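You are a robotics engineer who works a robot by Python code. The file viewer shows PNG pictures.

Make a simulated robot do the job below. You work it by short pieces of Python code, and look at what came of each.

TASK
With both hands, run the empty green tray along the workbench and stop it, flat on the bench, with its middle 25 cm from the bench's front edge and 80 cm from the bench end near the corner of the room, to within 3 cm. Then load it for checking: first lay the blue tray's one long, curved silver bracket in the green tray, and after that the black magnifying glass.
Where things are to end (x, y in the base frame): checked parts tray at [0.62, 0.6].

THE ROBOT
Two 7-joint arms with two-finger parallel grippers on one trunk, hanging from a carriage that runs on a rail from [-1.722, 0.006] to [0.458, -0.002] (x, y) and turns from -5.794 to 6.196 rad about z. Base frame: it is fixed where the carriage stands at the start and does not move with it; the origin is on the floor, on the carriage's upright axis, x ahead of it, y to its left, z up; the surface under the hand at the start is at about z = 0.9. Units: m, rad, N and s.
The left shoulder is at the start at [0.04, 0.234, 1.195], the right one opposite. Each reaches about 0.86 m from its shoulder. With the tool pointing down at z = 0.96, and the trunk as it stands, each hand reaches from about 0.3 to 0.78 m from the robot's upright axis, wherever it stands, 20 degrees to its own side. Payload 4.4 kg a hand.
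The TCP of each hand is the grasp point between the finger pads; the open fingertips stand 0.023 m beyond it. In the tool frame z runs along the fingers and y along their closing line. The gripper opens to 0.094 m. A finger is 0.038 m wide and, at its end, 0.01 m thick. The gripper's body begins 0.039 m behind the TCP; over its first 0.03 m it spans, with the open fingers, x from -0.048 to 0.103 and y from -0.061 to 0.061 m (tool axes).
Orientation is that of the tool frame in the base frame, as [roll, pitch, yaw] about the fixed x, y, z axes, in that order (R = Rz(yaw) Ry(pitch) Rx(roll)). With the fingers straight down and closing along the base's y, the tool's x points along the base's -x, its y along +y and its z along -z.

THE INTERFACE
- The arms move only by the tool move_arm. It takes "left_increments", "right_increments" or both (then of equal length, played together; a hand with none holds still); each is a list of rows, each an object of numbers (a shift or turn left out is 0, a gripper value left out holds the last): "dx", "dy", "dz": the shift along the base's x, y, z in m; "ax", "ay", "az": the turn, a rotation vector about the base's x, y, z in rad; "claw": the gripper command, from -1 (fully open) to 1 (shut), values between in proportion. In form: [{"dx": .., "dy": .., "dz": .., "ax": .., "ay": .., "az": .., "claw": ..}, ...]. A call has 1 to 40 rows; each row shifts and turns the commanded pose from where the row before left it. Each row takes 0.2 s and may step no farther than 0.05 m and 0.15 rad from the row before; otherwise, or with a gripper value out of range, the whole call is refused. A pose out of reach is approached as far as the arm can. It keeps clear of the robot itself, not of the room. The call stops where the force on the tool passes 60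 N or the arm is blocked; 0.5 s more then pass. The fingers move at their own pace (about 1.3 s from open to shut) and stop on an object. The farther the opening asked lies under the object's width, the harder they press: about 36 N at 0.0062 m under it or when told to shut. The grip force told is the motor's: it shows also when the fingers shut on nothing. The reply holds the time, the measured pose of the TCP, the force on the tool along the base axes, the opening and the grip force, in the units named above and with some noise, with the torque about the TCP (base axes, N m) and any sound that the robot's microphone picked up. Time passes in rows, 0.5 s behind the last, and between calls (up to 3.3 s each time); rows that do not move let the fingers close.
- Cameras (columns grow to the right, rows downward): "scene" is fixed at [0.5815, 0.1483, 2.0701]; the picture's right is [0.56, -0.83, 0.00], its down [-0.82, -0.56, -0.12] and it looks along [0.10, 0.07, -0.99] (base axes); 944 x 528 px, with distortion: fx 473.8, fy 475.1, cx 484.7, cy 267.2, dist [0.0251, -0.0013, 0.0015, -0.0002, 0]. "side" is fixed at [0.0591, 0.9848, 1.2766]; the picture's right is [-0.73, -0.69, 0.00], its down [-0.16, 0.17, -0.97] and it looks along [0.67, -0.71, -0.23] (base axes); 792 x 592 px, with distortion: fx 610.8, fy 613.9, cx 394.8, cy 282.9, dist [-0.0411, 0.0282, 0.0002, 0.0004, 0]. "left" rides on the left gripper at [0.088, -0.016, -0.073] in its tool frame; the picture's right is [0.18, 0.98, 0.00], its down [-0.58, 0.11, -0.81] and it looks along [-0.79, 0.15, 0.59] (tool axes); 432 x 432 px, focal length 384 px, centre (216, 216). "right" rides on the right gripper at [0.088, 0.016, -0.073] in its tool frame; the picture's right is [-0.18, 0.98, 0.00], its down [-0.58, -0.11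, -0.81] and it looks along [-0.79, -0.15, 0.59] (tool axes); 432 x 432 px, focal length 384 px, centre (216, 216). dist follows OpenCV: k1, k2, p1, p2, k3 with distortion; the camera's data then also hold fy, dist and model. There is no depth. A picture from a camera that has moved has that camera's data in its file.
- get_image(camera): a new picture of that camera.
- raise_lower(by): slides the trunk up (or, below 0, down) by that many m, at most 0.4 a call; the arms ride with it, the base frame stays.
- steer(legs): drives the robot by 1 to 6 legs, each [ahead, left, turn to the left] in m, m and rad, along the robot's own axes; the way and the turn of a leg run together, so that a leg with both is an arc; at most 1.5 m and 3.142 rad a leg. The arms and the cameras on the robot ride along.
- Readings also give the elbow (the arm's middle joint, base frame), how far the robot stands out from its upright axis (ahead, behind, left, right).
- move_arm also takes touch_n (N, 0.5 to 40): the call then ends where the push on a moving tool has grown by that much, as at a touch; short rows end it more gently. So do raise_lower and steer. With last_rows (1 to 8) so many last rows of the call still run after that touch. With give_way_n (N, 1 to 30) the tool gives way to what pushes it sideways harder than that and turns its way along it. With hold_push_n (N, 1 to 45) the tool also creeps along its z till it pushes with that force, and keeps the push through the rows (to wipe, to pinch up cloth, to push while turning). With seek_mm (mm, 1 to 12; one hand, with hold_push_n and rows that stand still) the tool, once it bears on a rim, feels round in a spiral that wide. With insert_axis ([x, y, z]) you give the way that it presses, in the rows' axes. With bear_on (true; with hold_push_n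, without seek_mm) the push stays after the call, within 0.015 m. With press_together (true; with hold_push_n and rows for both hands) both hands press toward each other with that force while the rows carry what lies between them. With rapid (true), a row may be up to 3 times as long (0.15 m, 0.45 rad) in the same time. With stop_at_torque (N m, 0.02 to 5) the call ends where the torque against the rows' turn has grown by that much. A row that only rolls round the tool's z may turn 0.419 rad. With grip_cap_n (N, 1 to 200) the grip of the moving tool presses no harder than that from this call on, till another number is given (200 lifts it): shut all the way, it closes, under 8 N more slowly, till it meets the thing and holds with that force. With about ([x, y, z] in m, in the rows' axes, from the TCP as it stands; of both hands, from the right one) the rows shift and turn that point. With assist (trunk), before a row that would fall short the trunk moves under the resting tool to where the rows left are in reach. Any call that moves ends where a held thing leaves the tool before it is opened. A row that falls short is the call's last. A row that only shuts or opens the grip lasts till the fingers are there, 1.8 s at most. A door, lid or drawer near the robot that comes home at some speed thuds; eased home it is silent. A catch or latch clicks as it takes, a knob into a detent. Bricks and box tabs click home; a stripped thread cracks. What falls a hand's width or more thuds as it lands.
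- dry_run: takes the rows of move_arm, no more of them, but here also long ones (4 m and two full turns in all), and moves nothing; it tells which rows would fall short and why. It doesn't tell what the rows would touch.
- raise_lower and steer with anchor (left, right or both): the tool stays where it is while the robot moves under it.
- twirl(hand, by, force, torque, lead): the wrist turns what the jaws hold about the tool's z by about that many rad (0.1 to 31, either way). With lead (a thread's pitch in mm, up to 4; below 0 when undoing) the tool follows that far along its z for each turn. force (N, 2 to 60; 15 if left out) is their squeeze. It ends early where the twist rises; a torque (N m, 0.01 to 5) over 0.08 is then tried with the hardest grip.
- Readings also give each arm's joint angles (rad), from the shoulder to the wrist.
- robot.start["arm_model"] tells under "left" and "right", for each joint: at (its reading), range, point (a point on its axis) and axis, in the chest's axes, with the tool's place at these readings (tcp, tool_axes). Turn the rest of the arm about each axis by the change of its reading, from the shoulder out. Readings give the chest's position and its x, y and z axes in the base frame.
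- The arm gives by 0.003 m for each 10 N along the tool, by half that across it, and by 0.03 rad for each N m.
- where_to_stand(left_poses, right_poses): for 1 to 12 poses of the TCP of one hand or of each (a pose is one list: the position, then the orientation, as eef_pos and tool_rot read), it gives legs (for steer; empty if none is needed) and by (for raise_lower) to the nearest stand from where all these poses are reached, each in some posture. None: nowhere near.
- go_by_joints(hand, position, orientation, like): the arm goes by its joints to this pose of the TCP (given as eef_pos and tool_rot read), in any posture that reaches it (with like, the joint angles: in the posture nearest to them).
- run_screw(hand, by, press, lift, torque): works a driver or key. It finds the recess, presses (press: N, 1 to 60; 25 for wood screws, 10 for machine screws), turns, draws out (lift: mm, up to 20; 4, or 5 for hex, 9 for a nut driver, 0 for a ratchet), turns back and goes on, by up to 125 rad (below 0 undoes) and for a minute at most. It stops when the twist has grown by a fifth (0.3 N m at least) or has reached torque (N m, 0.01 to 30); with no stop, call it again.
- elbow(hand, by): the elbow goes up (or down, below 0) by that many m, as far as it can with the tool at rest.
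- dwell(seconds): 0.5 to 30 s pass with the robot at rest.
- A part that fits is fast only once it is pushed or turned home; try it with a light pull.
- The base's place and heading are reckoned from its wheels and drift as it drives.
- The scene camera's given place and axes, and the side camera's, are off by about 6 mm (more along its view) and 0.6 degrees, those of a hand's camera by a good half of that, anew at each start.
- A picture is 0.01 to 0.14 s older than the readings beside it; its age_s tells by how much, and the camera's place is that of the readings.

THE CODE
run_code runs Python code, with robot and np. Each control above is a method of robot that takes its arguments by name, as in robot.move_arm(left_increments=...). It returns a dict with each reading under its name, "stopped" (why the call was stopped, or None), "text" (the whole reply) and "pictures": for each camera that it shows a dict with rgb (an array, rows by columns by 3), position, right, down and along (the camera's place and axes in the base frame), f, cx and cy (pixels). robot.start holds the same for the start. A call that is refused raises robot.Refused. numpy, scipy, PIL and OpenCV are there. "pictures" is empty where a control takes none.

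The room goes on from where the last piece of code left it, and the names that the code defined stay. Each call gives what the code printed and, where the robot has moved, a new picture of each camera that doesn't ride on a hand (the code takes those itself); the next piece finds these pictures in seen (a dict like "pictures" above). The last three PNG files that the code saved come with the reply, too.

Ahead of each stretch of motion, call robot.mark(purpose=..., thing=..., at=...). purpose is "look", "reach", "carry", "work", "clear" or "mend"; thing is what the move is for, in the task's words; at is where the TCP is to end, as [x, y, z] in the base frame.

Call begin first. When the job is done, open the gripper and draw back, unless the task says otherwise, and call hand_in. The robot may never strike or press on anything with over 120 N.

Request:
begin()

```text
The code runs in /workdir/runs/start0.
time: 0.0
left_eef_pos: [0.3437, 0.3895, 1.2393]
left_tool_rot: [3.141, -0.001, 3.141]
left_wrist_force: [0.2, 0.0, -0.4]
left_torque: [0.02, 0.02, 0.04]
left_finger_gap: 0.0939
left_grasp_force: 0.0
left_joint angles: [0.051, 2.112, 0.26, 2.122, 2.189, -1.531, 0.597]
left_elbow: [0.0599, 0.5527, 1.3964]
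right_eef_pos: [0.529, -0.0028, 1.1571]
right_tool_rot: [-3.142, 0.001, -3.14]
right_wrist_force: [1.1, 0.9, -0.7]
right_torque: [0.0, -0.02, 0.02]
right_finger_gap: 0.0941
right_grasp_force: 0.0
right_joint angles: [1.73, 0.257, -1.44, 1.499, -1.428, 1.751, -1.874]
right_elbow: [0.4042, -0.2984, 1.2558]
trunk travel left (down, up): [-0.332, 0.438]
robot x, y, heading: [-0.0009, -0.0024, 0.002]
stands out: [0.578, 0.094, 0.636, 0.368]
chest position: [-0.0003, 0.0002, 1.1944]
chest axes: [[1.0, 0.0, 0.0], [0.0, 1.0, 0.0], [0.0, 0.0, 1.0]]
at 0 s; pictures: scene, side
```

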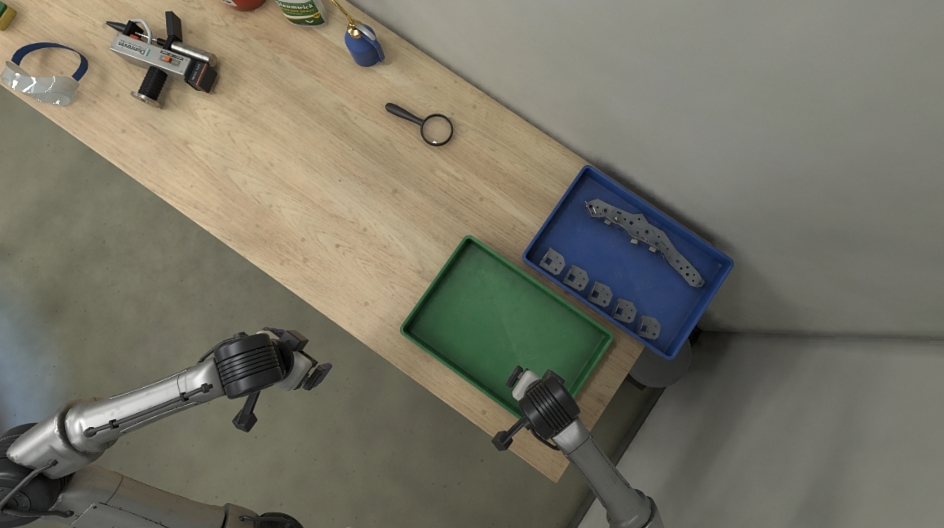

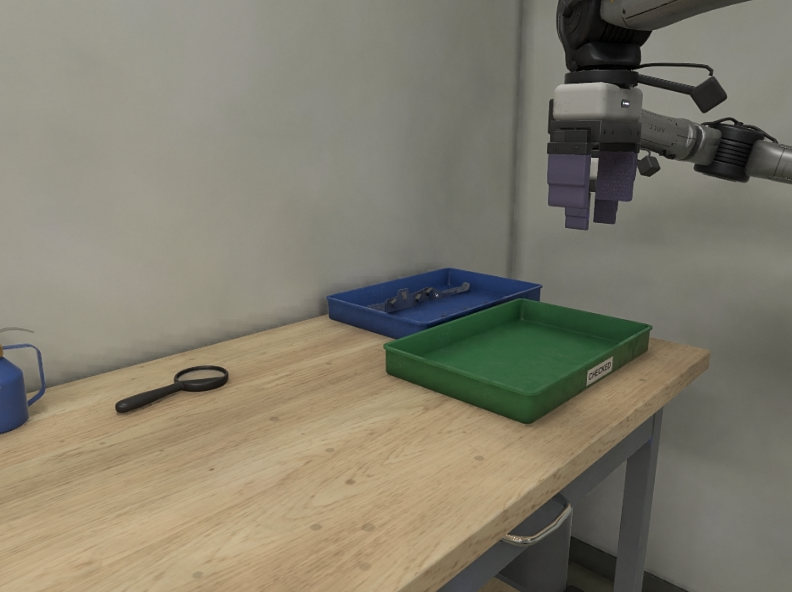

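```python
import cv2
from PIL import Image
print(robot.start.keys())
P=robot.start['pictures']
for k,v in P.items():
    print(k,{a:b for a,b in v.items() if a!='rgb'})
print(robot.start['arm_model'])
def save(rgb,name,box=None,s=1):
    im=Image.fromarray(np.asarray(rgb).astype(np.uint8))
    if box: im=im.crop(box)
    if s!=1: im=im.resize((int(im.width*s),int(im.height*s)),Image.BICUBIC)
    im.save(name)
save(P['scene']['rgb'],'a.png',(370,80,760,500),3)
save(P['side']['rgb'],'b.png',(300,240,730,460),3)
imgs=[robot.get_image(camera=c) for c in ('left','right')]
print(imgs[0].keys())
save(np.hstack([imgs[0]['pictures']['left']['rgb'],imgs[1]['pictures']['right']['rgb']]),'c.png',None,1.5)
```

```text
dict_keys(['stopped', 'text', 'time', 'left_eef_pos', 'left_tool_rot', 'left_wrist_force', 'left_torque', 'left_finger_gap', 'left_grasp_force', 'left_joint angles', 'left_elbow', 'right_eef_pos', 'right_tool_rot', 'right_wrist_force', 'right_torque', 'right_finger_gap', 'right_grasp_force', 'right_joint angles', 'right_elbow', 'trunk travel left (down, up)', 'robot x, y, heading', 'stands out', 'chest position', 'chest axes', 'pictures', 'arm_model'])
scene {'position': array([0.5815, 0.1483, 2.0701]), 'right': array([ 0.5604, -0.8282,  0.    ]), 'down': array([-0.8223, -0.5564, -0.1193]), 'along': array([ 0.0988,  0.0669, -0.9929]), 'f': 473.8, 'cx': 484.7, 'cy': 267.2, 'fy': 475.1, 'dist': array([ 0.0251, -0.0013,  0.0015, -0.0002,  0.    ]), 'model': 'radial', 'age_s': 0.103}
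right {'position': array([0.4421, 0.0142, 1.2303]), 'right': array([ 1.834e-01,  9.830e-01, -1.000e-04]), 'down': array([ 0.5818, -0.1084,  0.8061]), 'along': array([ 0.7924, -0.1479, -0.5918]), 'f': 383.7, 'cx': 216.0, 'cy': 216.0, 'age_s': 0.051}
left {'position': array([0.2553, 0.3734, 1.3119]), 'right': array([-1.849e-01,  9.828e-01, -9.000e-04]), 'down': array([0.5806, 0.11  , 0.8067]), 'along': array([ 0.793 ,  0.1486, -0.5909]), 'f': 383.7, 'cx': 216.0, 'cy': 216.0, 'age_s': 0.036}
side {'position': array([0.0591, 0.9848, 1.2766]), 'right': array([-0.7263, -0.6873,  0.    ]), 'down': array([-0.157 ,  0.1659, -0.9736]), 'along': array([ 0.6692, -0.7071, -0.2284]), 'f': 610.8, 'cx': 394.8, 'cy': 282.9, 'fy': 613.9, 'dist': array([-0.0411,  0.0282,  0.0002,  0.0004,  0.    ]), 'model': 'radial', 'age_s': 0.066}
{'left': {'at': [0.05114, 2.11132, 0.25953, 2.1218, 2.18829, -1.53065, 0.59743], 'range': [[-1.15192, 2.96706], [-0.40143, 2.56563], [-2.56563, 2.56563], [0.03491, 2.51327], [-2.86234, 2.86234], [-2.00713, 2.00713], [-3.00197, 3.00197]], 'point': [[0.04, 0.1614, 0.0], [0.04, 0.2343, 0.0], [0.037, 0.3307, 0.0578], [0.06, 0.5513, 0.2009], [0.161, 0.5135, 0.2149], [0.3439, 0.3892, 0.2061], [0.344, 0.3892, 0.1511]], 'axis': [[0.0, -1.0, 0.0], [0.9987, 0.0, 0.0512], [0.0263, -0.8574, -0.514], [0.2988, 0.4974, -0.8145], [-0.8266, 0.5614, 0.0397], [-0.5619, -0.8272, -0.0003], [-0.0006, 0.0, 1.0]], 'slides': [False, False, False, False, False, False, False], 'tcp': [0.344, 0.3892, 0.0441], 'tool_axes': [[-1.0, -0.0007, -0.0006], [-0.0007, 1.0, 0.0], [0.0006, 0.0, -1.0]]}, 'right': {'at': [1.72892, 0.25569, -1.43937, 1.49924, -1.42803, 1.75091, -1.87501], 'range': [[-1.15192, 2.96706], [-0.40143, 2.56563], [-2.56563, 2.56563], [0.03491, 2.51327], [-2.86234, 2.86234], [-2.00713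, 2.00713], [-3.00197, 3.00197]], 'point': [[0.04, -0.1614, 0.0], [0.04, -0.2344, 0.0], [0.1473, -0.2628, 0.0171], [0.4049, -0.2991, 0.0624], [0.4649, -0.2114, 0.0854], [0.5301, -0.0036, 0.1251], [0.5301, -0.0036, 0.0701]], 'axis': [[0.0, -1.0, 0.0], [0.1575, 0.0, -0.9875], [0.9554, -0.2529, 0.1523], [-0.1888, -0.1269, 0.9738], [0.2948, 0.9386, 0.1794], [-0.9541, 0.2996, 0.0001], [0.0, 0.0003, -1.0]], 'slides': [False, False, False, False, False, False, False], 'tcp': [0.5301, -0.0036, -0.0369], 'tool_axes': [[-1.0, 0.0001, 0.0], [0.0001, 1.0, 0.0003], [0.0, 0.0003, -1.0]]}}
dict_keys(['stopped', 'text', 'taken', 'pictures'])
at 0 s; pictures: a.png, b.png, c.png
```

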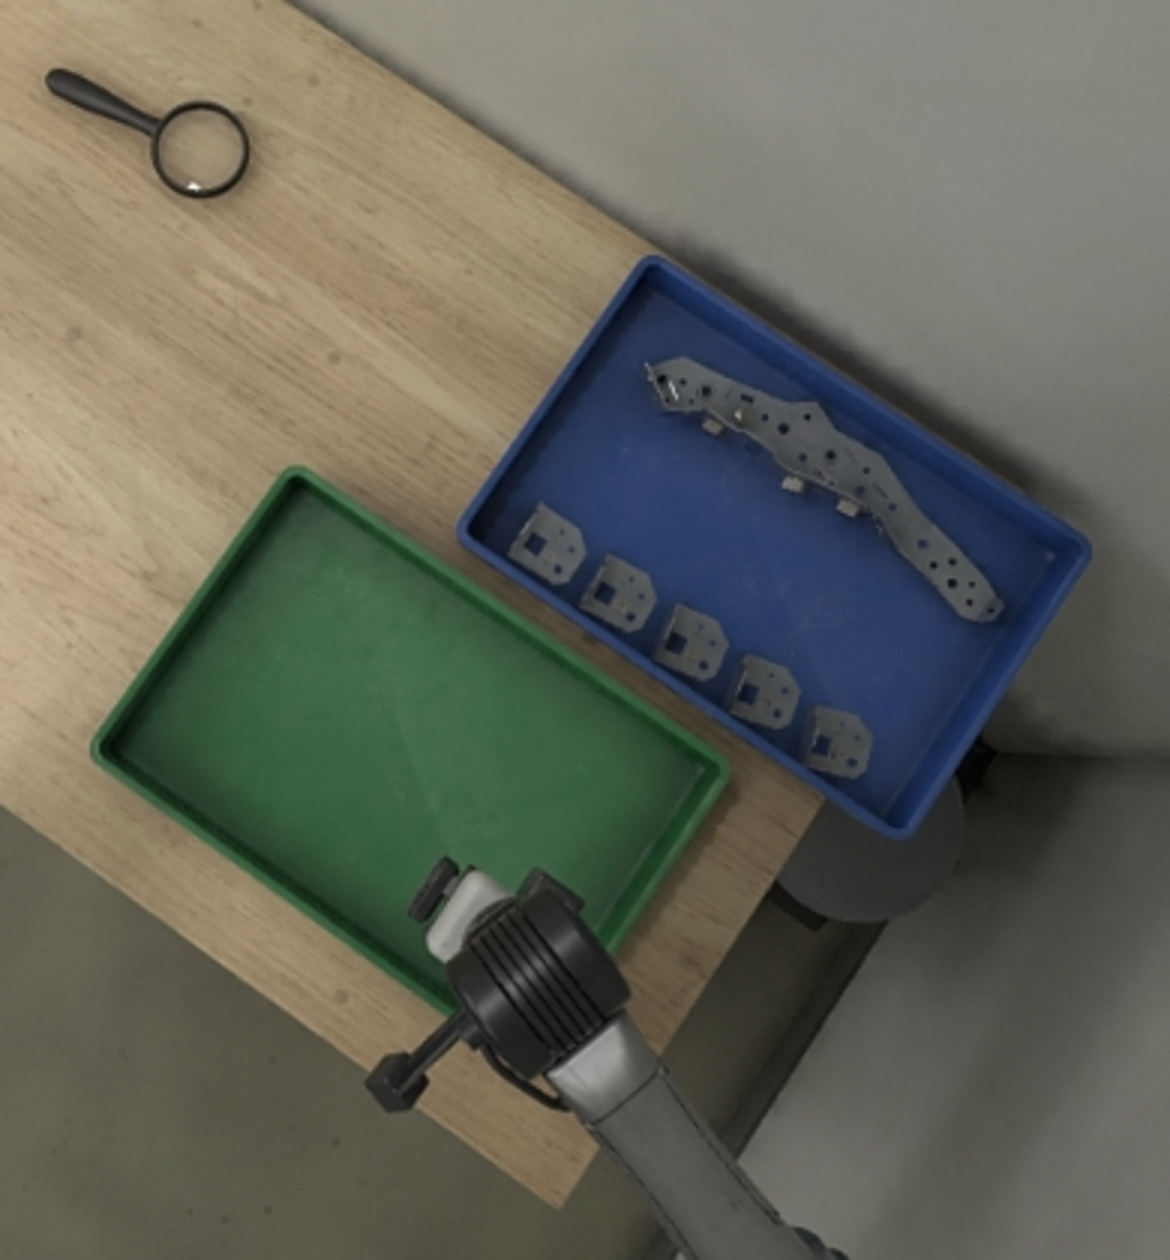

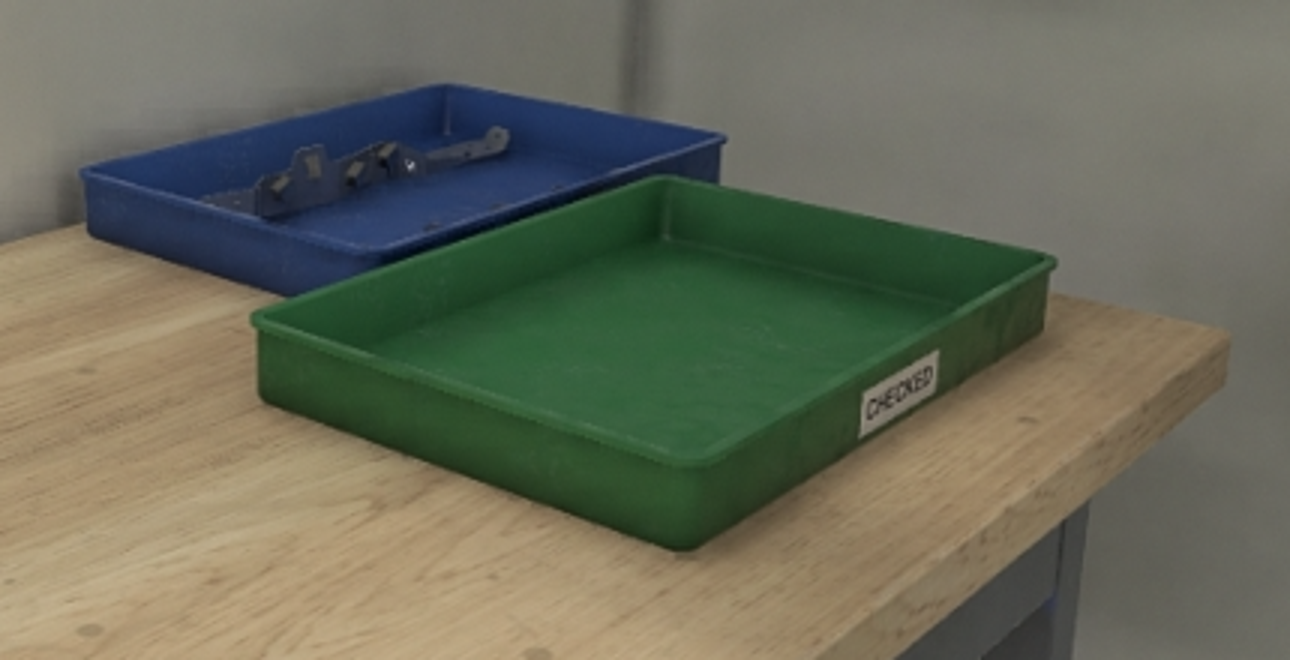

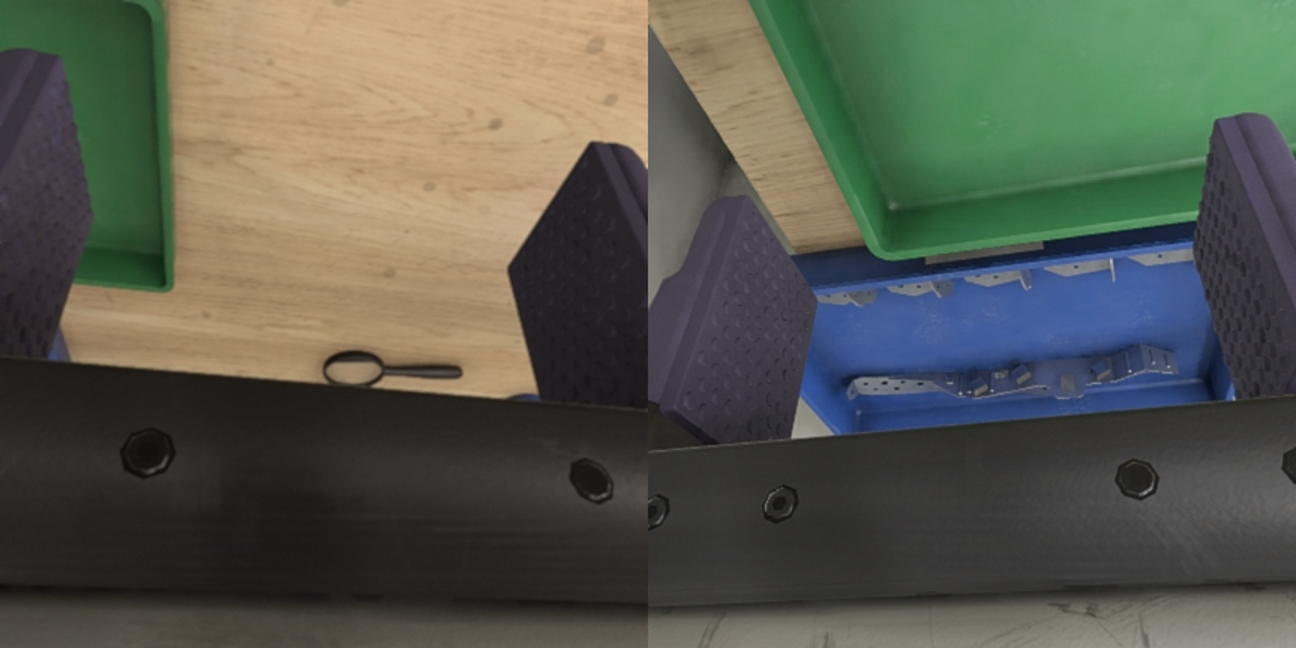

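```python
from scipy.spatial.transform import Rotation as Rot
np.set_printoptions(precision=4,suppress=True)
def Kd(c):
    K=np.array([[c['f'],0,c['cx']],[0,c.get('fy',c['f']),c['cy']],[0,0,1.]])
    return K,np.array(c.get('dist',np.zeros(5)),float)
def ray(c,u,v):
    K,d=Kd(c)
    p=cv2.undistortPoints(np.array([[[u,v]]],float),K,d)[0,0]
    r=p[0]*np.array(c['right'])+p[1]*np.array(c['down'])+np.array(c['along'])
    return np.array(c['position']),r/np.linalg.norm(r)
def onz(c,u,v,z):
    o,r=ray(c,u,v); return o+r*(z-o[2])/r[2]
def proj(c,X):
    X=np.atleast_2d(X).astype(float)-np.array(c['position'])
    Q=np.stack([X@c['right'],X@c['down'],X@c['along']],1)
    K,d=Kd(c)
    return cv2.projectPoints(Q,np.zeros(3),np.zeros(3),K,d)[0].reshape(-1,2)
def tri(*obs):
    A=np.zeros((3,3));b=np.zeros(3);rs=[]
    for c,u,v in obs:
        o,r=ray(c,u,v);M=np.eye(3)-np.outer(r,r);A+=M;b+=M@o;rs.append((o,M))
    X=np.linalg.solve(A,b)
    return X,[round(float(np.linalg.norm(M@(X-o))),4) for o,M in rs]
sc,sd,L0,R0=P['scene'],P['side'],imgs[0]['pictures']['left'],imgs[1]['pictures']['right']
A=lambda x,y:(sc,370+x/3-.33,80+y/3-.33)
B=lambda x,y:(sd,300+x/3-.33,240+y/3-.33)
print('green rim corners')
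print('far-left',tri(A(293,466),B(252,318)))
print('near-left',tri(A(92,750),B(685,466)))
print('far-right',tri(A(731,768),B(662,176)))
print('blue')
print(tri(A(652,256),B(80,172)))
print(tri(A(458,535),B(370,256)))
print(tri(A(1091,548),B(447,84)))
print(tri(A(903,838),B(727,138)))
print('bench corner',tri(A(561,1208),B(1229,331)))
print('magn',tri(A(48,77),(sd,116,408)),tri(A(200,148),(sd,201.5,376)))
for z in (0.9,):
    print('bench', onz(*A(561,1208),z),onz(*A(0,805),z),onz(sc,0,84,z),onz(*A(822,800),z),onz(*A(290,0),z),onz(*A(650,250),z))
    print('bench side',onz(*B(1229,331),z),onz(*B(1060,296),z),onz(*B(820,655),z),onz(sd,400,590,z))
    print('tray bottoms',onz(*B(685,552),z),onz(*B(260,400),z),onz(*B(1043,332),z))
for z in (0.95,0.955,0.96):
    print(z,[onz(*B(*p),z) for p in [(252,318),(685,466),(1057,262),(662,176)]])
    print(z,[onz(*A(*p),z) for p in [(293,466),(92,750),(731,768)]])
```

```text
green rim corners
far-left (array([0.7333, 0.3014, 0.9456]), [0.0015, 0.0015])
near-left (array([0.4578, 0.305 , 0.9416]), [0.0024, 0.0024])
far-right (array([ 0.7296, -0.1149,  0.9474]), [0.001, 0.001])
blue
(array([1.0432, 0.1583, 0.9456]), [0.0012, 0.0012])
(array([0.7637, 0.1626, 0.9431]), [0.0013, 0.0013])
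(array([ 1.0357, -0.2566,  0.9482]), [0.0023, 0.0023])
(array([ 0.7586, -0.2535,  0.9462]), [0.0004, 0.0004])
bench corner (array([ 0.3712, -0.1979,  0.8964]), [0.0016, 0.0016])
magn (array([0.9025, 0.6743, 0.9038]), [0.0012, 0.0012]) (array([0.9225, 0.5286, 0.9055]), [0.0001, 0.0001])
bench [ 0.3733 -0.1962  0.9   ] [0.378  0.3482 0.9   ] [0.3971 1.5092 0.9   ] [ 0.7546 -0.2008  0.9   ] [1.0776 0.5417 0.9   ] [1.0644 0.1621 0.9   ]
bench side [ 0.3671 -0.1884  0.9   ] [ 0.4703 -0.1852  0.9   ] [0.364 0.346 0.9  ] [0.3647 0.6555 0.9   ]
tray bottoms [0.4538 0.3028 0.9   ] [0.7245 0.3022 0.9   ] [ 0.4511 -0.1077  0.9   ]
0.95 [array([0.7227, 0.3101, 0.95  ]), array([0.4459, 0.3206, 0.95  ]), array([ 0.4419, -0.0934,  0.95  ]), array([ 0.7251, -0.1056,  0.95  ])]
0.95 [array([0.7339, 0.3018, 0.95  ]), array([0.4608, 0.305 , 0.95  ]), array([ 0.7284, -0.1148,  0.95  ])]
0.955 [array([0.7125, 0.3204, 0.955 ]), array([0.44  , 0.3308, 0.955 ]), array([ 0.436 , -0.0769,  0.955 ]), array([ 0.7149, -0.0889,  0.955 ])]
0.955 [array([0.7332, 0.3011, 0.955 ]), array([0.4613, 0.3043, 0.955 ]), array([ 0.7278, -0.1137,  0.955 ])]
0.96 [array([0.7023, 0.3307, 0.96  ]), array([0.434, 0.341, 0.96 ]), array([ 0.4302, -0.0604,  0.96  ]), array([ 0.7047, -0.0722,  0.96  ])]
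0.96 [array([0.7325, 0.3004, 0.96  ]), array([0.4619, 0.3036, 0.96  ]), array([ 0.7271, -0.1125,  0.96  ])]
at 0 s; pictures: none, as the robot has not moved
```

```python
def avg(cam,n=6):
    ps=[robot.get_image(camera=cam)['pictures'][cam] for _ in range(n)]
    c=dict(ps[-1]); c['rgb']=np.mean([p['rgb'].astype(float) for p in ps],0)
    for k in ('position','right','down','along'):
        c[k]=np.mean([p[k] for p in ps],0)
    return c
def gam(rgb,g=0.7,k=1.15): return np.clip(255*k*(np.asarray(rgb)/255.)**g,0,255)
sc=avg('scene');sd=avg('side');R0=avg('right');L0=avg('left')
save(gam(sc['rgb']),'a.png',(575,185,715,300),9)
save(gam(sd['rgb']),'b.png',(355,270,485,325),10)
save(gam(R0['rgb'],1,1.1),'c.png',(120,210,370,290),5)
D=[np.pi,0,np.pi]
print(robot.where_to_stand(left_poses=[[0.594,0.30,0.94]+D,[0.62,0.807,0.94]+D],right_poses=[[0.594,-0.112,0.94]+D,[0.62,0.393,0.94]+D])['text'])
print(robot.where_to_stand(left_poses=[[0.594,0.30,0.94]+D,[0.62,0.807,0.94]+D,[0.91,0.63,0.925,np.pi,0,-np.pi/2]],right_poses=[[0.594,-0.112,0.94]+D,[0.62,0.393,0.94]+D,[0.95,-0.05,0.93,np.pi,0,-np.pi/2]])['text'])
```

```text
legs: None
by: None
legs: None
by: None
at 0 s; pictures: scene, side, a.png, b.png, c.png
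```

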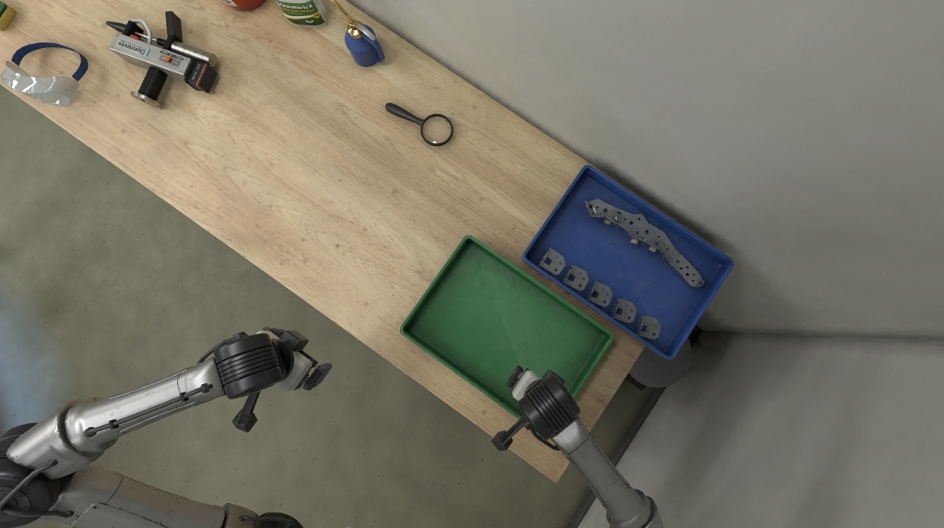

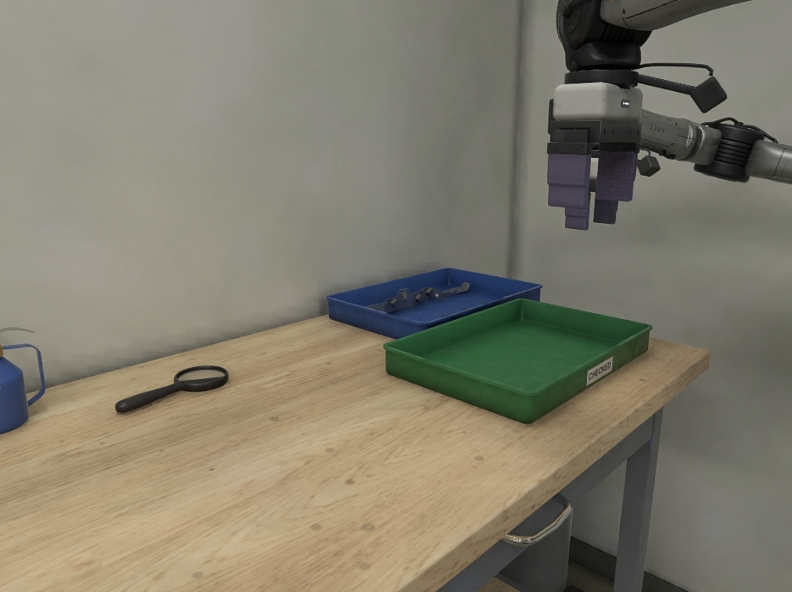

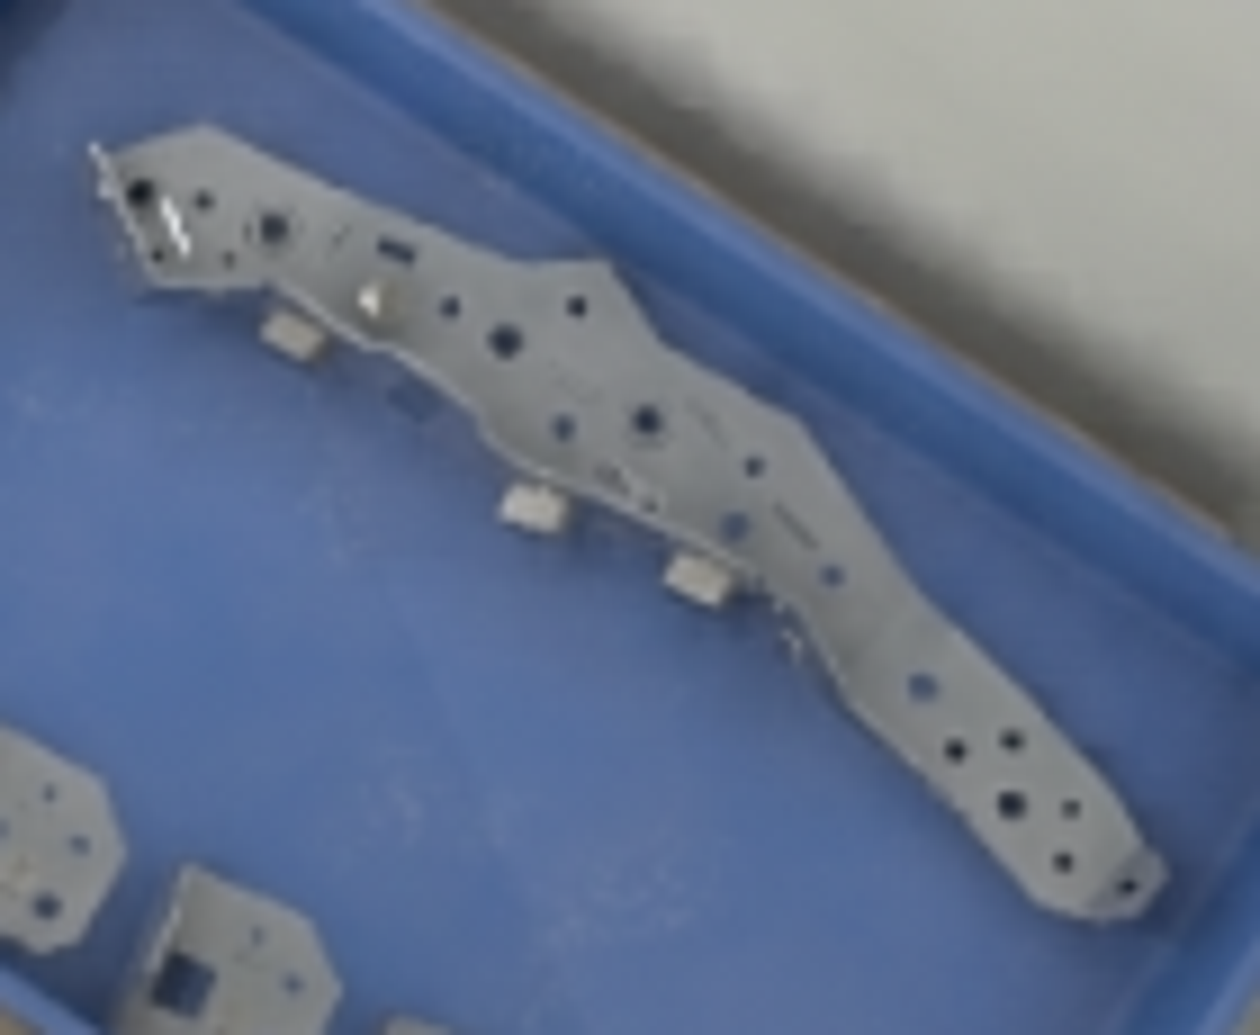

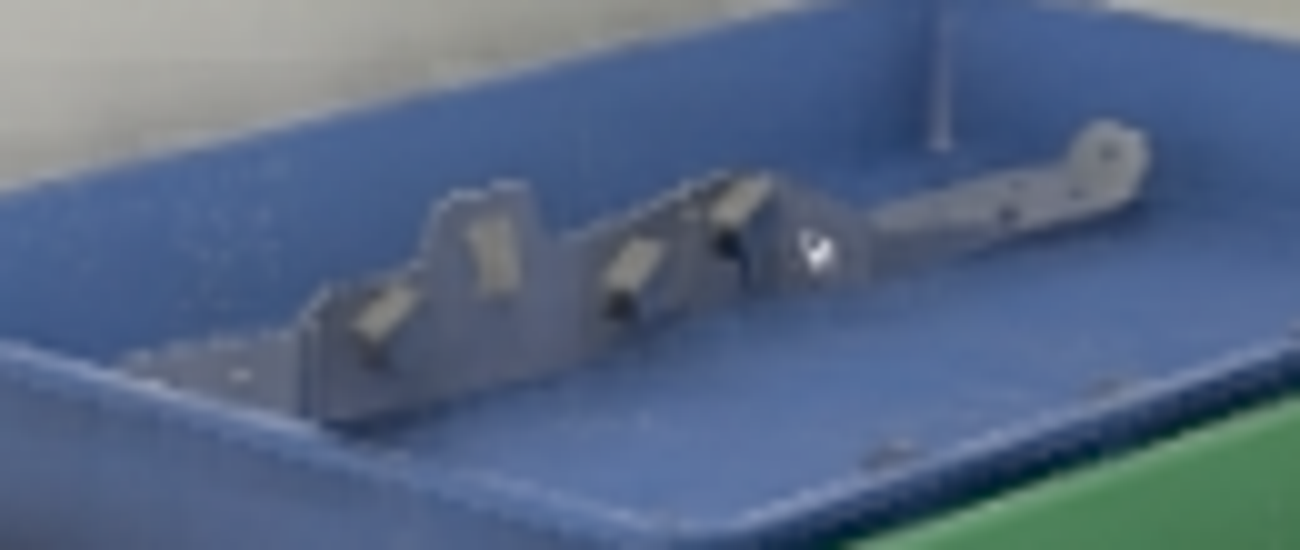

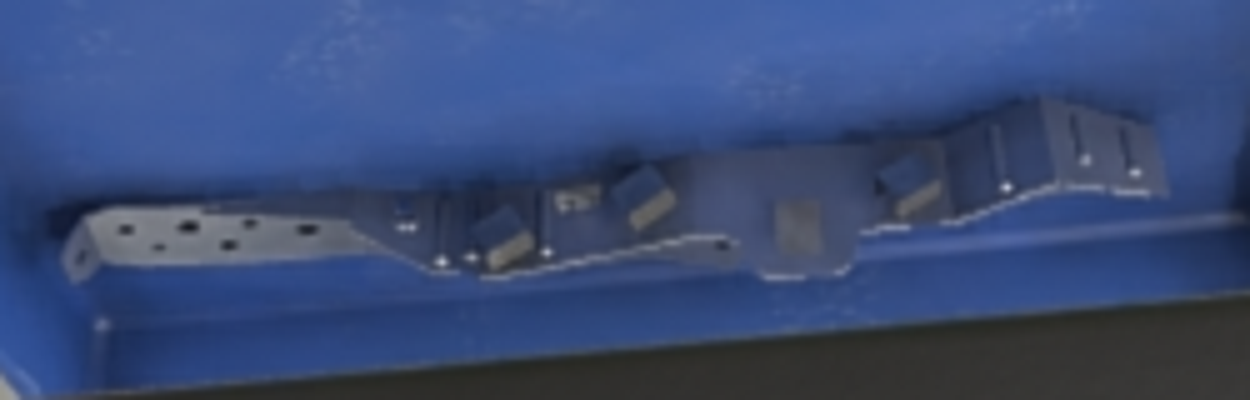

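```python
import time
def wts(l=None,r=None):
    kw={}
    if l: kw['left_poses']=l
    if r: kw['right_poses']=r
    o=robot.where_to_stand(**kw); return o['legs'],o['by']
t=time.time()
for x in (0.594,0.52):
    print(x,'start',wts([[x,0.30,0.94]+D],[[x,-0.112,0.94]+D]))
    print(x,'end',wts([[x+.026,0.807,0.94]+D],[[x+.026,0.393,0.94]+D]))
    print(x,'left',wts([[x,0.30,0.94]+D,[x+.026,0.807,0.94]+D],None))
    print(x,'right',wts(None,[[x,-0.112,0.94]+D,[x+.026,0.393,0.94]+D]))
    print(x,'all',wts([[x,0.30,0.94]+D,[x+.026,0.807,0.94]+D],[[x,-0.112,0.94]+D,[x+.026,0.393,0.94]+D]))
for yaw in (np.pi/2,-np.pi/2):
    print(yaw,'bracket R',wts(None,[[0.94,-0.04,0.93,np.pi,0,yaw]]),'L',wts([[0.94,-0.04,0.93,np.pi,0,yaw]],None))
    print(yaw,'bracket+place R',wts(None,[[0.94,-0.04,0.93,np.pi,0,yaw],[0.66,0.6,0.93,np.pi,0,yaw]]),'L',wts([[0.94,-0.04,0.93,np.pi,0,yaw],[0.66,0.6,0.93,np.pi,0,yaw]],None))
    print(yaw,'magn L',wts([[0.91,0.62,0.925,np.pi,0,yaw],[0.56,0.62,0.93,np.pi,0,yaw]],None))
print(time.time()-t)
```

```text
0.594 start ([[0.0782, -0.0003, 0.0]], 0.0)
0.594 end ([[0.4548, -0.0015, 0.0], [0.0, 0.0, 0.524]], 0.0)
0.594 left ([[0.2282, -0.0008, 0.0], [0.0, 0.0, -0.262]], 0.0)
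0.594 right ([[0.0782, -0.0003, 0.0], [0.0, 0.0, 1.047]], 0.0)
0.594 all (None, None)
0.52 start ([], 0.0)
0.52 end ([[0.3782, -0.0013, 0.0], [0.0, 0.0, 0.524]], 0.0)
0.52 left ([[0.2282, -0.0008, 0.0]], -0.2)
0.52 right ([[0.0, 0.0, 1.047]], 0.0)
0.52 all (None, None)
1.5707963267948966 bracket R ([[0.3782, -0.0013, 0.0]], 0.0) L ([[0.45, -0.0015, 0.0]], 0.0)
1.5707963267948966 bracket+place R ([[0.3032, -0.001, 0.0], [0.0, 0.0, 1.571]], 0.0) L ([[0.45, -0.0015, 0.0]], 0.0)
1.5707963267948966 magn L ([[0.4548, -0.0015, 0.0]], 0.0)
-1.5707963267948966 bracket R ([[0.3782, -0.0013, 0.0]], 0.0) L ([[0.45, -0.0015, 0.0]], 0.0)
-1.5707963267948966 bracket+place R ([[0.3032, -0.001, 0.0], [0.0, 0.0, 1.571]], 0.0) L ([[0.45, -0.0015, 0.0]], 0.0)
-1.5707963267948966 magn L ([[0.4548, -0.0015, 0.0]], 0.0)
8.335731506347656
at 0 s; pictures: scene, side
```

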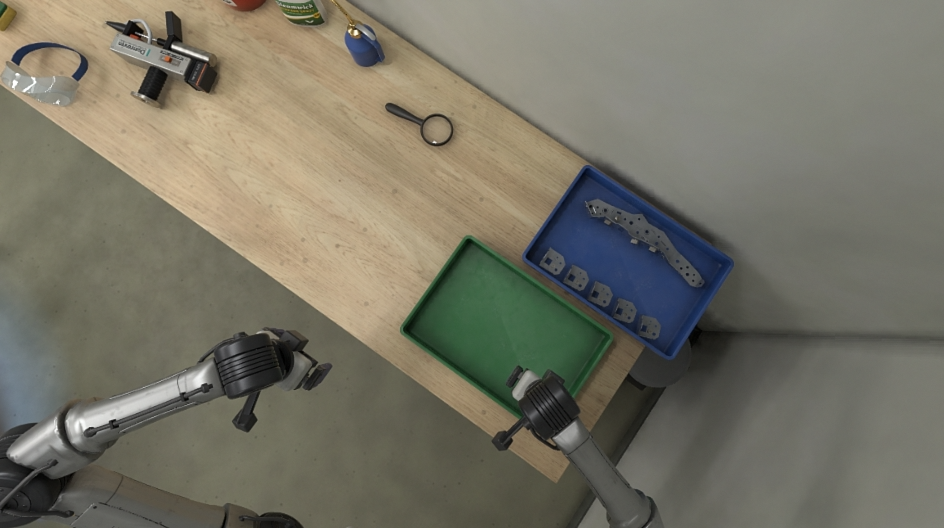

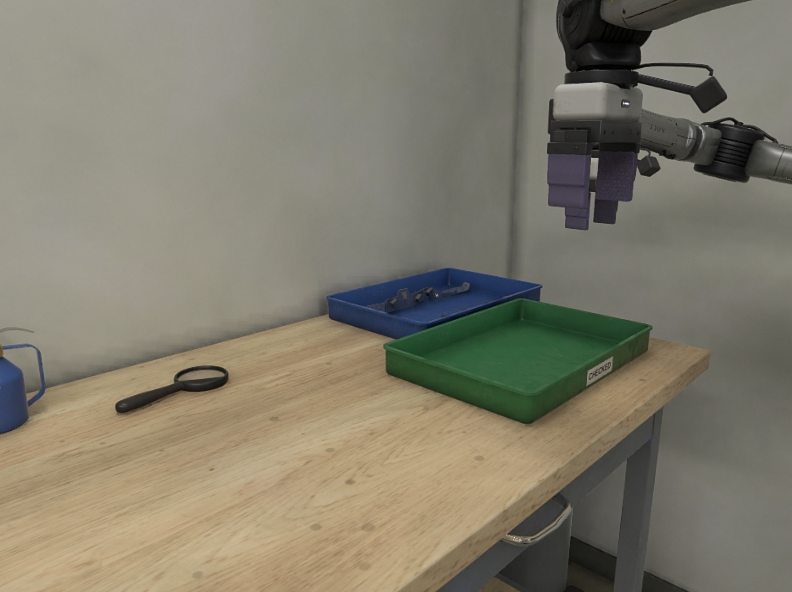

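```python
from scipy.optimize import least_squares
AM=robot.start['arm_model']
def rod(a,t):
    K=np.array([[0,-a[2],a[1]],[a[2],0,-a[0]],[-a[1],a[0],0]])
    return np.eye(3)+np.sin(t)*K+(1-np.cos(t))*K@K
MM={h:dict(at=np.array(m['at']),rng=np.array(m['range']),pt=np.array(m['point']),ax=np.array([np.array(a)/np.linalg.norm(a) for a in m['axis']]),tcp=np.array(m['tcp']),R=Rot.from_matrix(np.array(m['tool_axes']).T).as_matrix()) for h,m in AM.items()}
def fk(h,q):
    m=MM[h];R=np.eye(3);t=np.zeros(3);pts=[];axs=[]
    for i in range(7):
        pts.append(R@m['pt'][i]+t);axs.append(R@m['ax'][i])
        Ri=rod(m['ax'][i],q[i]-m['at'][i]);ti=m['pt'][i]-Ri@m['pt'][i]
        t=R@ti+t;R=R@Ri
    return R@m['tcp']+t,R@m['R'],np.array(pts),np.array(axs)
for h in MM:
    for e in (0.035,0.2,0.4,0.6,1.0,2.0,2.51):
        q=MM[h]['at'].copy();q[3]=e;p=fk(h,q)[2];print(h,e,round(np.linalg.norm(p[5]-p[1]),3),end='; ')
    print()
def ik(h,p,Rm,q0,n=80,mg=0.08):
    m=MM[h];q=np.array(q0,float);lo=m['rng'][:,0]+mg;hi=m['rng'][:,1]-mg
    for it in range(n):
        x,R,pts,axs=fk(h,q)
        e=np.r_[p-x,0.3*Rot.from_matrix(Rm@R.T).as_rotvec()]
        if np.linalg.norm(e)<3e-4:break
        J=np.vstack([np.cross(axs,x-pts).T,0.3*axs.T])
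        w=np.ones(7)
        for _ in range(2):
            Jw=J*w;dq=w*(Jw.T@np.linalg.solve(Jw@Jw.T+2e-4*np.eye(6),e))
            w=np.where(((q<=lo+1e-6)&(dq<0))|((q>=hi-1e-6)&(dq>0)),0,w)
        dq*=min(1,0.2/max(1e-9,abs(dq).max()));q=np.clip(q+dq,lo,hi)
    return q,np.linalg.norm(e),pts
RD=Rot.from_euler('xyz',D).as_matrix()
def Rz(a):return rod([0,0,1],a)
def tochest(b,p,R): # b=(x,heading,z)
    M=Rz(-b[1]);return M@(np.array(p)-[b[0],0,b[2]]),M@R
def follow(h,b,poses,q=None,n=5):
    q=MM[h]['at'] if q is None else q
    p0,R0_,_,_=fk(h,q);out=[]
    for p,R in poses:
        p,R=tochest(b,p,R);rv=Rot.from_matrix(R@R0_.T).as_rotvec();w=0
        for s in np.linspace(0,1,n+1)[1:]:
            q,e,pts=ik(h,p0+(p-p0)*s,Rot.from_rotvec(rv*s).as_matrix()@R0_,q,30);w=max(w,e)
        out.append((w,q,pts@Rz(b[1]).T+[b[0],0,b[2]]));p0,R0_=p,R
    return out
t=time.time()
for gx in (0.594,0.51):
  for bx in (0.15,0.2,0.25,0.3,0.35):
    for hd in (0.1,0.3,0.5,0.7):
        b=(bx,hd,1.195)
        l=follow('left',b,[([gx,0.30,0.94],RD),([gx+.026,0.807,0.94],RD)])
        r=follow('right',b,[([gx,-0.112,0.94],RD),([gx+.026,0.393,0.94],RD)])
        print(gx,b,[round(o[0],3) for o in l+r])
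print(time.time()-t)
```

```text
left 0.035 0.701; left 0.2 0.703; left 0.4 0.699; left 0.6 0.687; left 1.0 0.645; left 2.0 0.433; left 2.51 0.281; 
right 0.035 0.701; right 0.2 0.703; right 0.4 0.699; right 0.6 0.687; right 1.0 0.645; right 2.0 0.433; right 2.51 0.281; 
0.594 (0.15, 0.1, 1.195) [np.float64(0.001), np.float64(0.074), np.float64(0.0), np.float64(0.131)]
0.594 (0.15, 0.3, 1.195) [np.float64(0.077), np.float64(0.12), np.float64(0.0), np.float64(0.045)]
0.594 (0.15, 0.5, 1.195) [np.float64(0.157), np.float64(0.18), np.float64(0.0), np.float64(0.0)]
0.594 (0.15, 0.7, 1.195) [np.float64(0.237), np.float64(0.26), np.float64(0.021), np.float64(0.0)]
0.594 (0.2, 0.1, 1.195) [np.float64(0.0), np.float64(0.048), np.float64(0.0), np.float64(0.132)]
0.594 (0.2, 0.3, 1.195) [np.float64(0.05), np.float64(0.09), np.float64(0.0), np.float64(0.042)]
0.594 (0.2, 0.5, 1.195) [np.float64(0.124), np.float64(0.146), np.float64(0.028), np.float64(0.0)]
0.594 (0.2, 0.7, 1.195) [np.float64(0.2), np.float64(0.223), np.float64(0.062), np.float64(0.026)]
0.594 (0.25, 0.1, 1.195) [np.float64(0.0), np.float64(0.019), np.float64(0.0), np.float64(0.133)]
0.594 (0.25, 0.3, 1.195) [np.float64(0.026), np.float64(0.062), np.float64(0.028), np.float64(0.039)]
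0.594 (0.25, 0.5, 1.195) [np.float64(0.094), np.float64(0.113), np.float64(0.067), np.float64(0.019)]
0.594 (0.25, 0.7, 1.195) [np.float64(0.165), np.float64(0.186), np.float64(0.101), np.float64(0.059)]
0.594 (0.3, 0.1, 1.195) [np.float64(0.009), np.float64(0.0), np.float64(0.027), np.float64(0.138)]
0.594 (0.3, 0.3, 1.195) [np.float64(0.006), np.float64(0.035), np.float64(0.066), np.float64(0.043)]
0.594 (0.3, 0.5, 1.195) [np.float64(0.067), np.float64(0.084), np.float64(0.104), np.float64(0.049)]
0.594 (0.3, 0.7, 1.195) [np.float64(0.132), np.float64(0.152), np.float64(0.139), np.float64(0.088)]
0.594 (0.35, 0.1, 1.195) [np.float64(0.046), np.float64(0.005), np.float64(0.063), np.float64(0.153)]
0.594 (0.35, 0.3, 1.195) [np.float64(0.014), np.float64(0.01), np.float64(0.1), np.float64(0.058)]
0.594 (0.35, 0.5, 1.195) [np.float64(0.043), np.float64(0.058), np.float64(0.137), np.float64(0.073)]
0.594 (0.35, 0.7, 1.195) [np.float64(0.101), np.float64(0.12), np.float64(0.171), np.float64(0.109)]
0.51 (0.15, 0.1, 1.195) [np.float64(0.0), np.float64(0.027), np.float64(0.0), np.float64(0.134)]
0.51 (0.15, 0.3, 1.195) [np.float64(0.033), np.float64(0.071), np.float64(0.016), np.float64(0.04)]
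0.51 (0.15, 0.5, 1.195) [np.float64(0.103), np.float64(0.123), np.float64(0.055), np.float64(0.009)]
0.51 (0.15, 0.7, 1.195) [np.float64(0.176), np.float64(0.198), np.float64(0.089), np.float64(0.049)]
0.51 (0.2, 0.1, 1.195) [np.float64(0.0), np.float64(0.0), np.float64(0.014), np.float64(0.134)]
0.51 (0.2, 0.3, 1.195) [np.float64(0.012), np.float64(0.048), np.float64(0.054), np.float64(0.04)]
0.51 (0.2, 0.5, 1.195) [np.float64(0.075), np.float64(0.093), np.float64(0.092), np.float64(0.04)]
0.51 (0.2, 0.7, 1.195) [np.float64(0.142), np.float64(0.163), np.float64(0.127), np.float64(0.079)]
0.51 (0.25, 0.1, 1.195) [np.float64(0.033), np.float64(0.0), np.float64(0.051), np.float64(0.147)]
0.51 (0.25, 0.3, 1.195) [np.float64(0.004), np.float64(0.02), np.float64(0.09), np.float64(0.053)]
0.51 (0.25, 0.5, 1.195) [np.float64(0.05), np.float64(0.065), np.float64(0.127), np.float64(0.066)]
0.51 (0.25, 0.7, 1.195) [np.float64(0.111), np.float64(0.13), np.float64(0.161), np.float64(0.103)]
0.51 (0.3, 0.1, 1.195) [np.float64(0.072), np.float64(0.027), np.float64(0.085), np.float64(0.172)]
0.51 (0.3, 0.3, 1.195) [np.float64(0.037), np.float64(0.0), np.float64(0.121), np.float64(0.074)]
0.51 (0.3, 0.5, 1.195) [np.float64(0.031), np.float64(0.041), np.float64(0.155), np.float64(0.085)]
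0.51 (0.3, 0.7, 1.195) [np.float64(0.082), np.float64(0.099), np.float64(0.187), np.float64(0.118)]
0.51 (0.35, 0.1, 1.195) [np.float64(0.11), np.float64(0.058), np.float64(0.114), np.float64(0.201)]
0.51 (0.35, 0.3, 1.195) [np.float64(0.074), np.float64(0.028), np.float64(0.144), np.float64(0.09)]
0.51 (0.35, 0.5, 1.195) [np.float64(0.042), np.float64(0.018), np.float64(0.171), np.float64(0.094)]
0.51 (0.35, 0.7, 1.195) [np.float64(0.059), np.float64(0.071), np.float64(0.189), np.float64(0.12)]
2.5416312217712402
at 0 s; pictures: none, as the robot has not moved
```

```python
for h in MM:
    print(h,fk(h,MM[h]['at'])[0],fk(h,np.zeros(7))[2])
b=(0.15,0.3,1.195)
for o in follow('left',b,[([0.594,0.30,0.94],RD),([0.62,0.807,0.94],RD)]): print(o[0],o[1],o[2][[1,3,5]])
b=(0.15,0.1,1.195)
for o in follow('right',b,[([0.594,-0.112,0.94],RD),([0.62,0.393,0.94],RD)]): print(o[0],o[1],o[2][[1,3,5]])
print(robot.dry_run(left_increments=[dict(dx=0.25,dy=-0.09,dz=-0.2),dict(dz=-0.1),dict(dy=0.1),dict(dy=0.1),dict(dy=0.1),dict(dy=0.1)],right_increments=[dict(dx=0.065,dy=-0.11,dz=-0.12),dict(dz=-0.1),dict(dy=0.1),dict(dy=0.1),dict(dy=0.1),dict(dy=0.1)]))
```

```text
left [0.344  0.3892 0.0441] [[ 0.04    0.1614  0.    ]
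 [ 0.04    0.2343  0.    ]
 [ 0.04    0.2343 -0.1124]
 [ 0.0713  0.2343 -0.3745]
 [ 0.0401  0.2343 -0.4787]
 [ 0.0401  0.2342 -0.7   ]
 [ 0.0401  0.2343 -0.755 ]]
right [ 0.5301 -0.0036 -0.0369] [[ 0.04   -0.1614  0.    ]
 [ 0.04   -0.2344  0.    ]
 [ 0.04   -0.2344 -0.1123]
 [ 0.0713 -0.2345 -0.3745]
 [ 0.04   -0.2344 -0.4786]
 [ 0.04   -0.2345 -0.7   ]
 [ 0.04   -0.2344 -0.755 ]]
0.07740087236554162 [-1.0719  2.4856  0.731   1.9911  1.7512 -0.8613  0.8144] [[0.119  0.2357 1.195 ]
 [0.3267 0.5217 1.3226]
 [0.5359 0.3482 1.1409]]
0.11954677347414473 [-1.0719  2.4856 -0.0033  1.0279  2.7823 -0.8238 -0.6895] [[0.119  0.2357 1.195 ]
 [0.3147 0.5354 1.3095]
 [0.5285 0.7266 1.1527]]
5.213097629977429e-05 [ 1.396   0.7438 -1.6425  2.0848 -1.7771  1.4699 -1.6857] [[ 0.2132 -0.2292  1.195 ]
 [ 0.5266 -0.4295  1.1412]
 [ 0.594  -0.112   1.102 ]]
0.1314606000960121 [ 1.4172 -0.3214 -1.653   0.9404 -1.6915  1.3599 -1.5891] [[ 0.2132 -0.2292  1.195 ]
 [ 0.5317 -0.0487  1.1103]
 [ 0.6314  0.2626  1.1005]]
{'stopped': None, 'text': 'left hand would fall short: row 2, 5, 6 (row 2: joint 1, 2 at its end (1 is at the shoulder); short by 0.026 m and 0.0 rad; no clear posture reaches the last pose from here; it does with the tool turned by [0.367, -0.367, 0.0] rad about the base axes; with assist the robot looks for a place from which the rows are in reach)\nright hand would fall short: row 5, 6 (row 5: joint 2 at its end (1 is at the shoulder); short by 0.012 m and 0.0 rad; no clear posture reaches the last pose from here; with assist the robot looks for a place from which the rows are in reach)', 'left hand would fall short': 'row 2, 5, 6 (row 2: joint 1, 2 at its end (1 is at the shoulder); short by 0.026 m and 0.0 rad; no clear posture reaches the last pose from here; it does with the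 tool turned by [0.367, -0.367, 0.0] rad about the base axes; with assist the robot looks for a place from which the rows are in reach)', 'right hand would fall short': 'row 5, 6 (row 5: joint 2 at its end (1 is at the shoulder); short by 0.012 m and 0.0 rad; no clear posture reaches the last pose from here; with assist the robot looks for a place from which the rows are in reach)', 'pictures': {}}
at 0 s; pictures: scene, side
```

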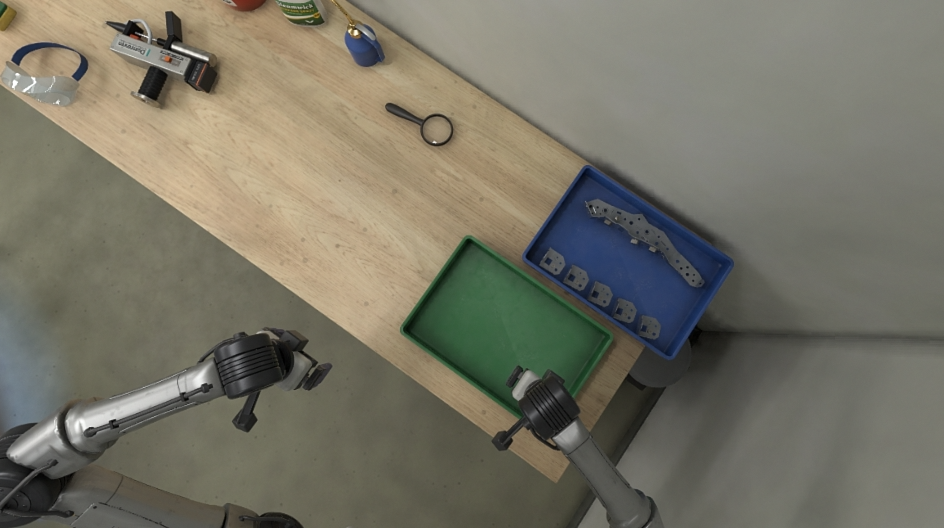

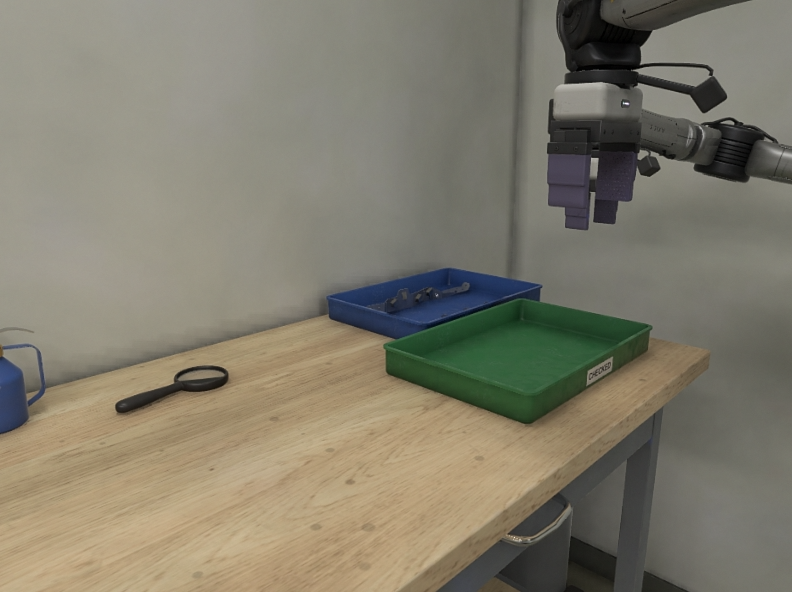

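```python
for s in (1,-1):
    q,e,pts=ik('left',np.array([0.45,0.3,-0.2]),RD,[1.5,0.8,s*1.6,1.9,1.6,-1.5,0.6]);print(q,e,pts[3])
qL=ik('left',np.array([0.45,0.3,-0.2]),RD,[1.5,0.8,-1.6,1.9,1.6,-1.5,0.6])[0]
res=[]
for gl in (0.594,0.55,0.51):
 for gr in (0.594,0.55,0.51):
  for bx in (0.1,0.15,0.2,0.25,0.3):
    for hd in (0.35,0.4,0.45,0.5):
        b=(bx,hd,1.195)
        l=follow('left',b,[([gl,0.30,0.94],RD),([gl+.026,0.807,0.94],RD)],qL)
        r=follow('right',b,[([gr,-0.112,0.94],RD),([gr+.026,0.393,0.94],RD)])
        es=[round(float(o[0]),3) for o in l+r]
        res.append((max(es),gl,gr,b,es))
res.sort()
for r in res[:15]:print(r)
```

```text
[ 2.8871  0.5435  2.4856  2.4333  2.7823 -0.0437 -0.4513] 0.22386413375205577 [0.1422 0.4444 0.2944]
[ 1.5185  1.0854 -1.6202  2.0571  1.5044 -1.4978  0.9747] 3.156197013694864e-05 [ 0.242   0.551  -0.0122]
(0.009, 0.51, 0.594, (0.2, 0.4, 1.195), [0.0, 0.0, 0.009, 0.001])
(0.018, 0.51, 0.594, (0.2, 0.45, 1.195), [0.0, 0.017, 0.018, 0.0])
(0.02, 0.51, 0.594, (0.2, 0.35, 1.195), [0.0, 0.0, 0.0, 0.02])
(0.02, 0.55, 0.594, (0.2, 0.35, 1.195), [0.0, 0.012, 0.0, 0.02])
(0.02, 0.55, 0.594, (0.2, 0.4, 1.195), [0.0, 0.02, 0.009, 0.001])
(0.021, 0.51, 0.55, (0.15, 0.35, 1.195), [0.0, 0.018, 0.0, 0.021])
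(0.026, 0.51, 0.51, (0.15, 0.35, 1.195), [0.0, 0.018, 0.026, 0.02])
(0.027, 0.51, 0.55, (0.15, 0.4, 1.195), [0.0, 0.027, 0.004, 0.002])
(0.027, 0.51, 0.594, (0.15, 0.35, 1.195), [0.0, 0.018, 0.0, 0.027])
(0.027, 0.51, 0.594, (0.15, 0.4, 1.195), [0.0, 0.027, 0.0, 0.009])
(0.028, 0.51, 0.594, (0.2, 0.5, 1.195), [0.0, 0.016, 0.028, 0.0])
(0.03, 0.55, 0.594, (0.2, 0.45, 1.195), [0.0, 0.03, 0.018, 0.0])
(0.034, 0.51, 0.55, (0.2, 0.35, 1.195), [0.0, 0.0, 0.034, 0.021])
(0.034, 0.55, 0.55, (0.2, 0.35, 1.195), [0.0, 0.012, 0.034, 0.021])
(0.035, 0.51, 0.55, (0.15, 0.45, 1.195), [0.0, 0.035, 0.013, 0.0])
at 0 s; pictures: none, as the robot has not moved
```

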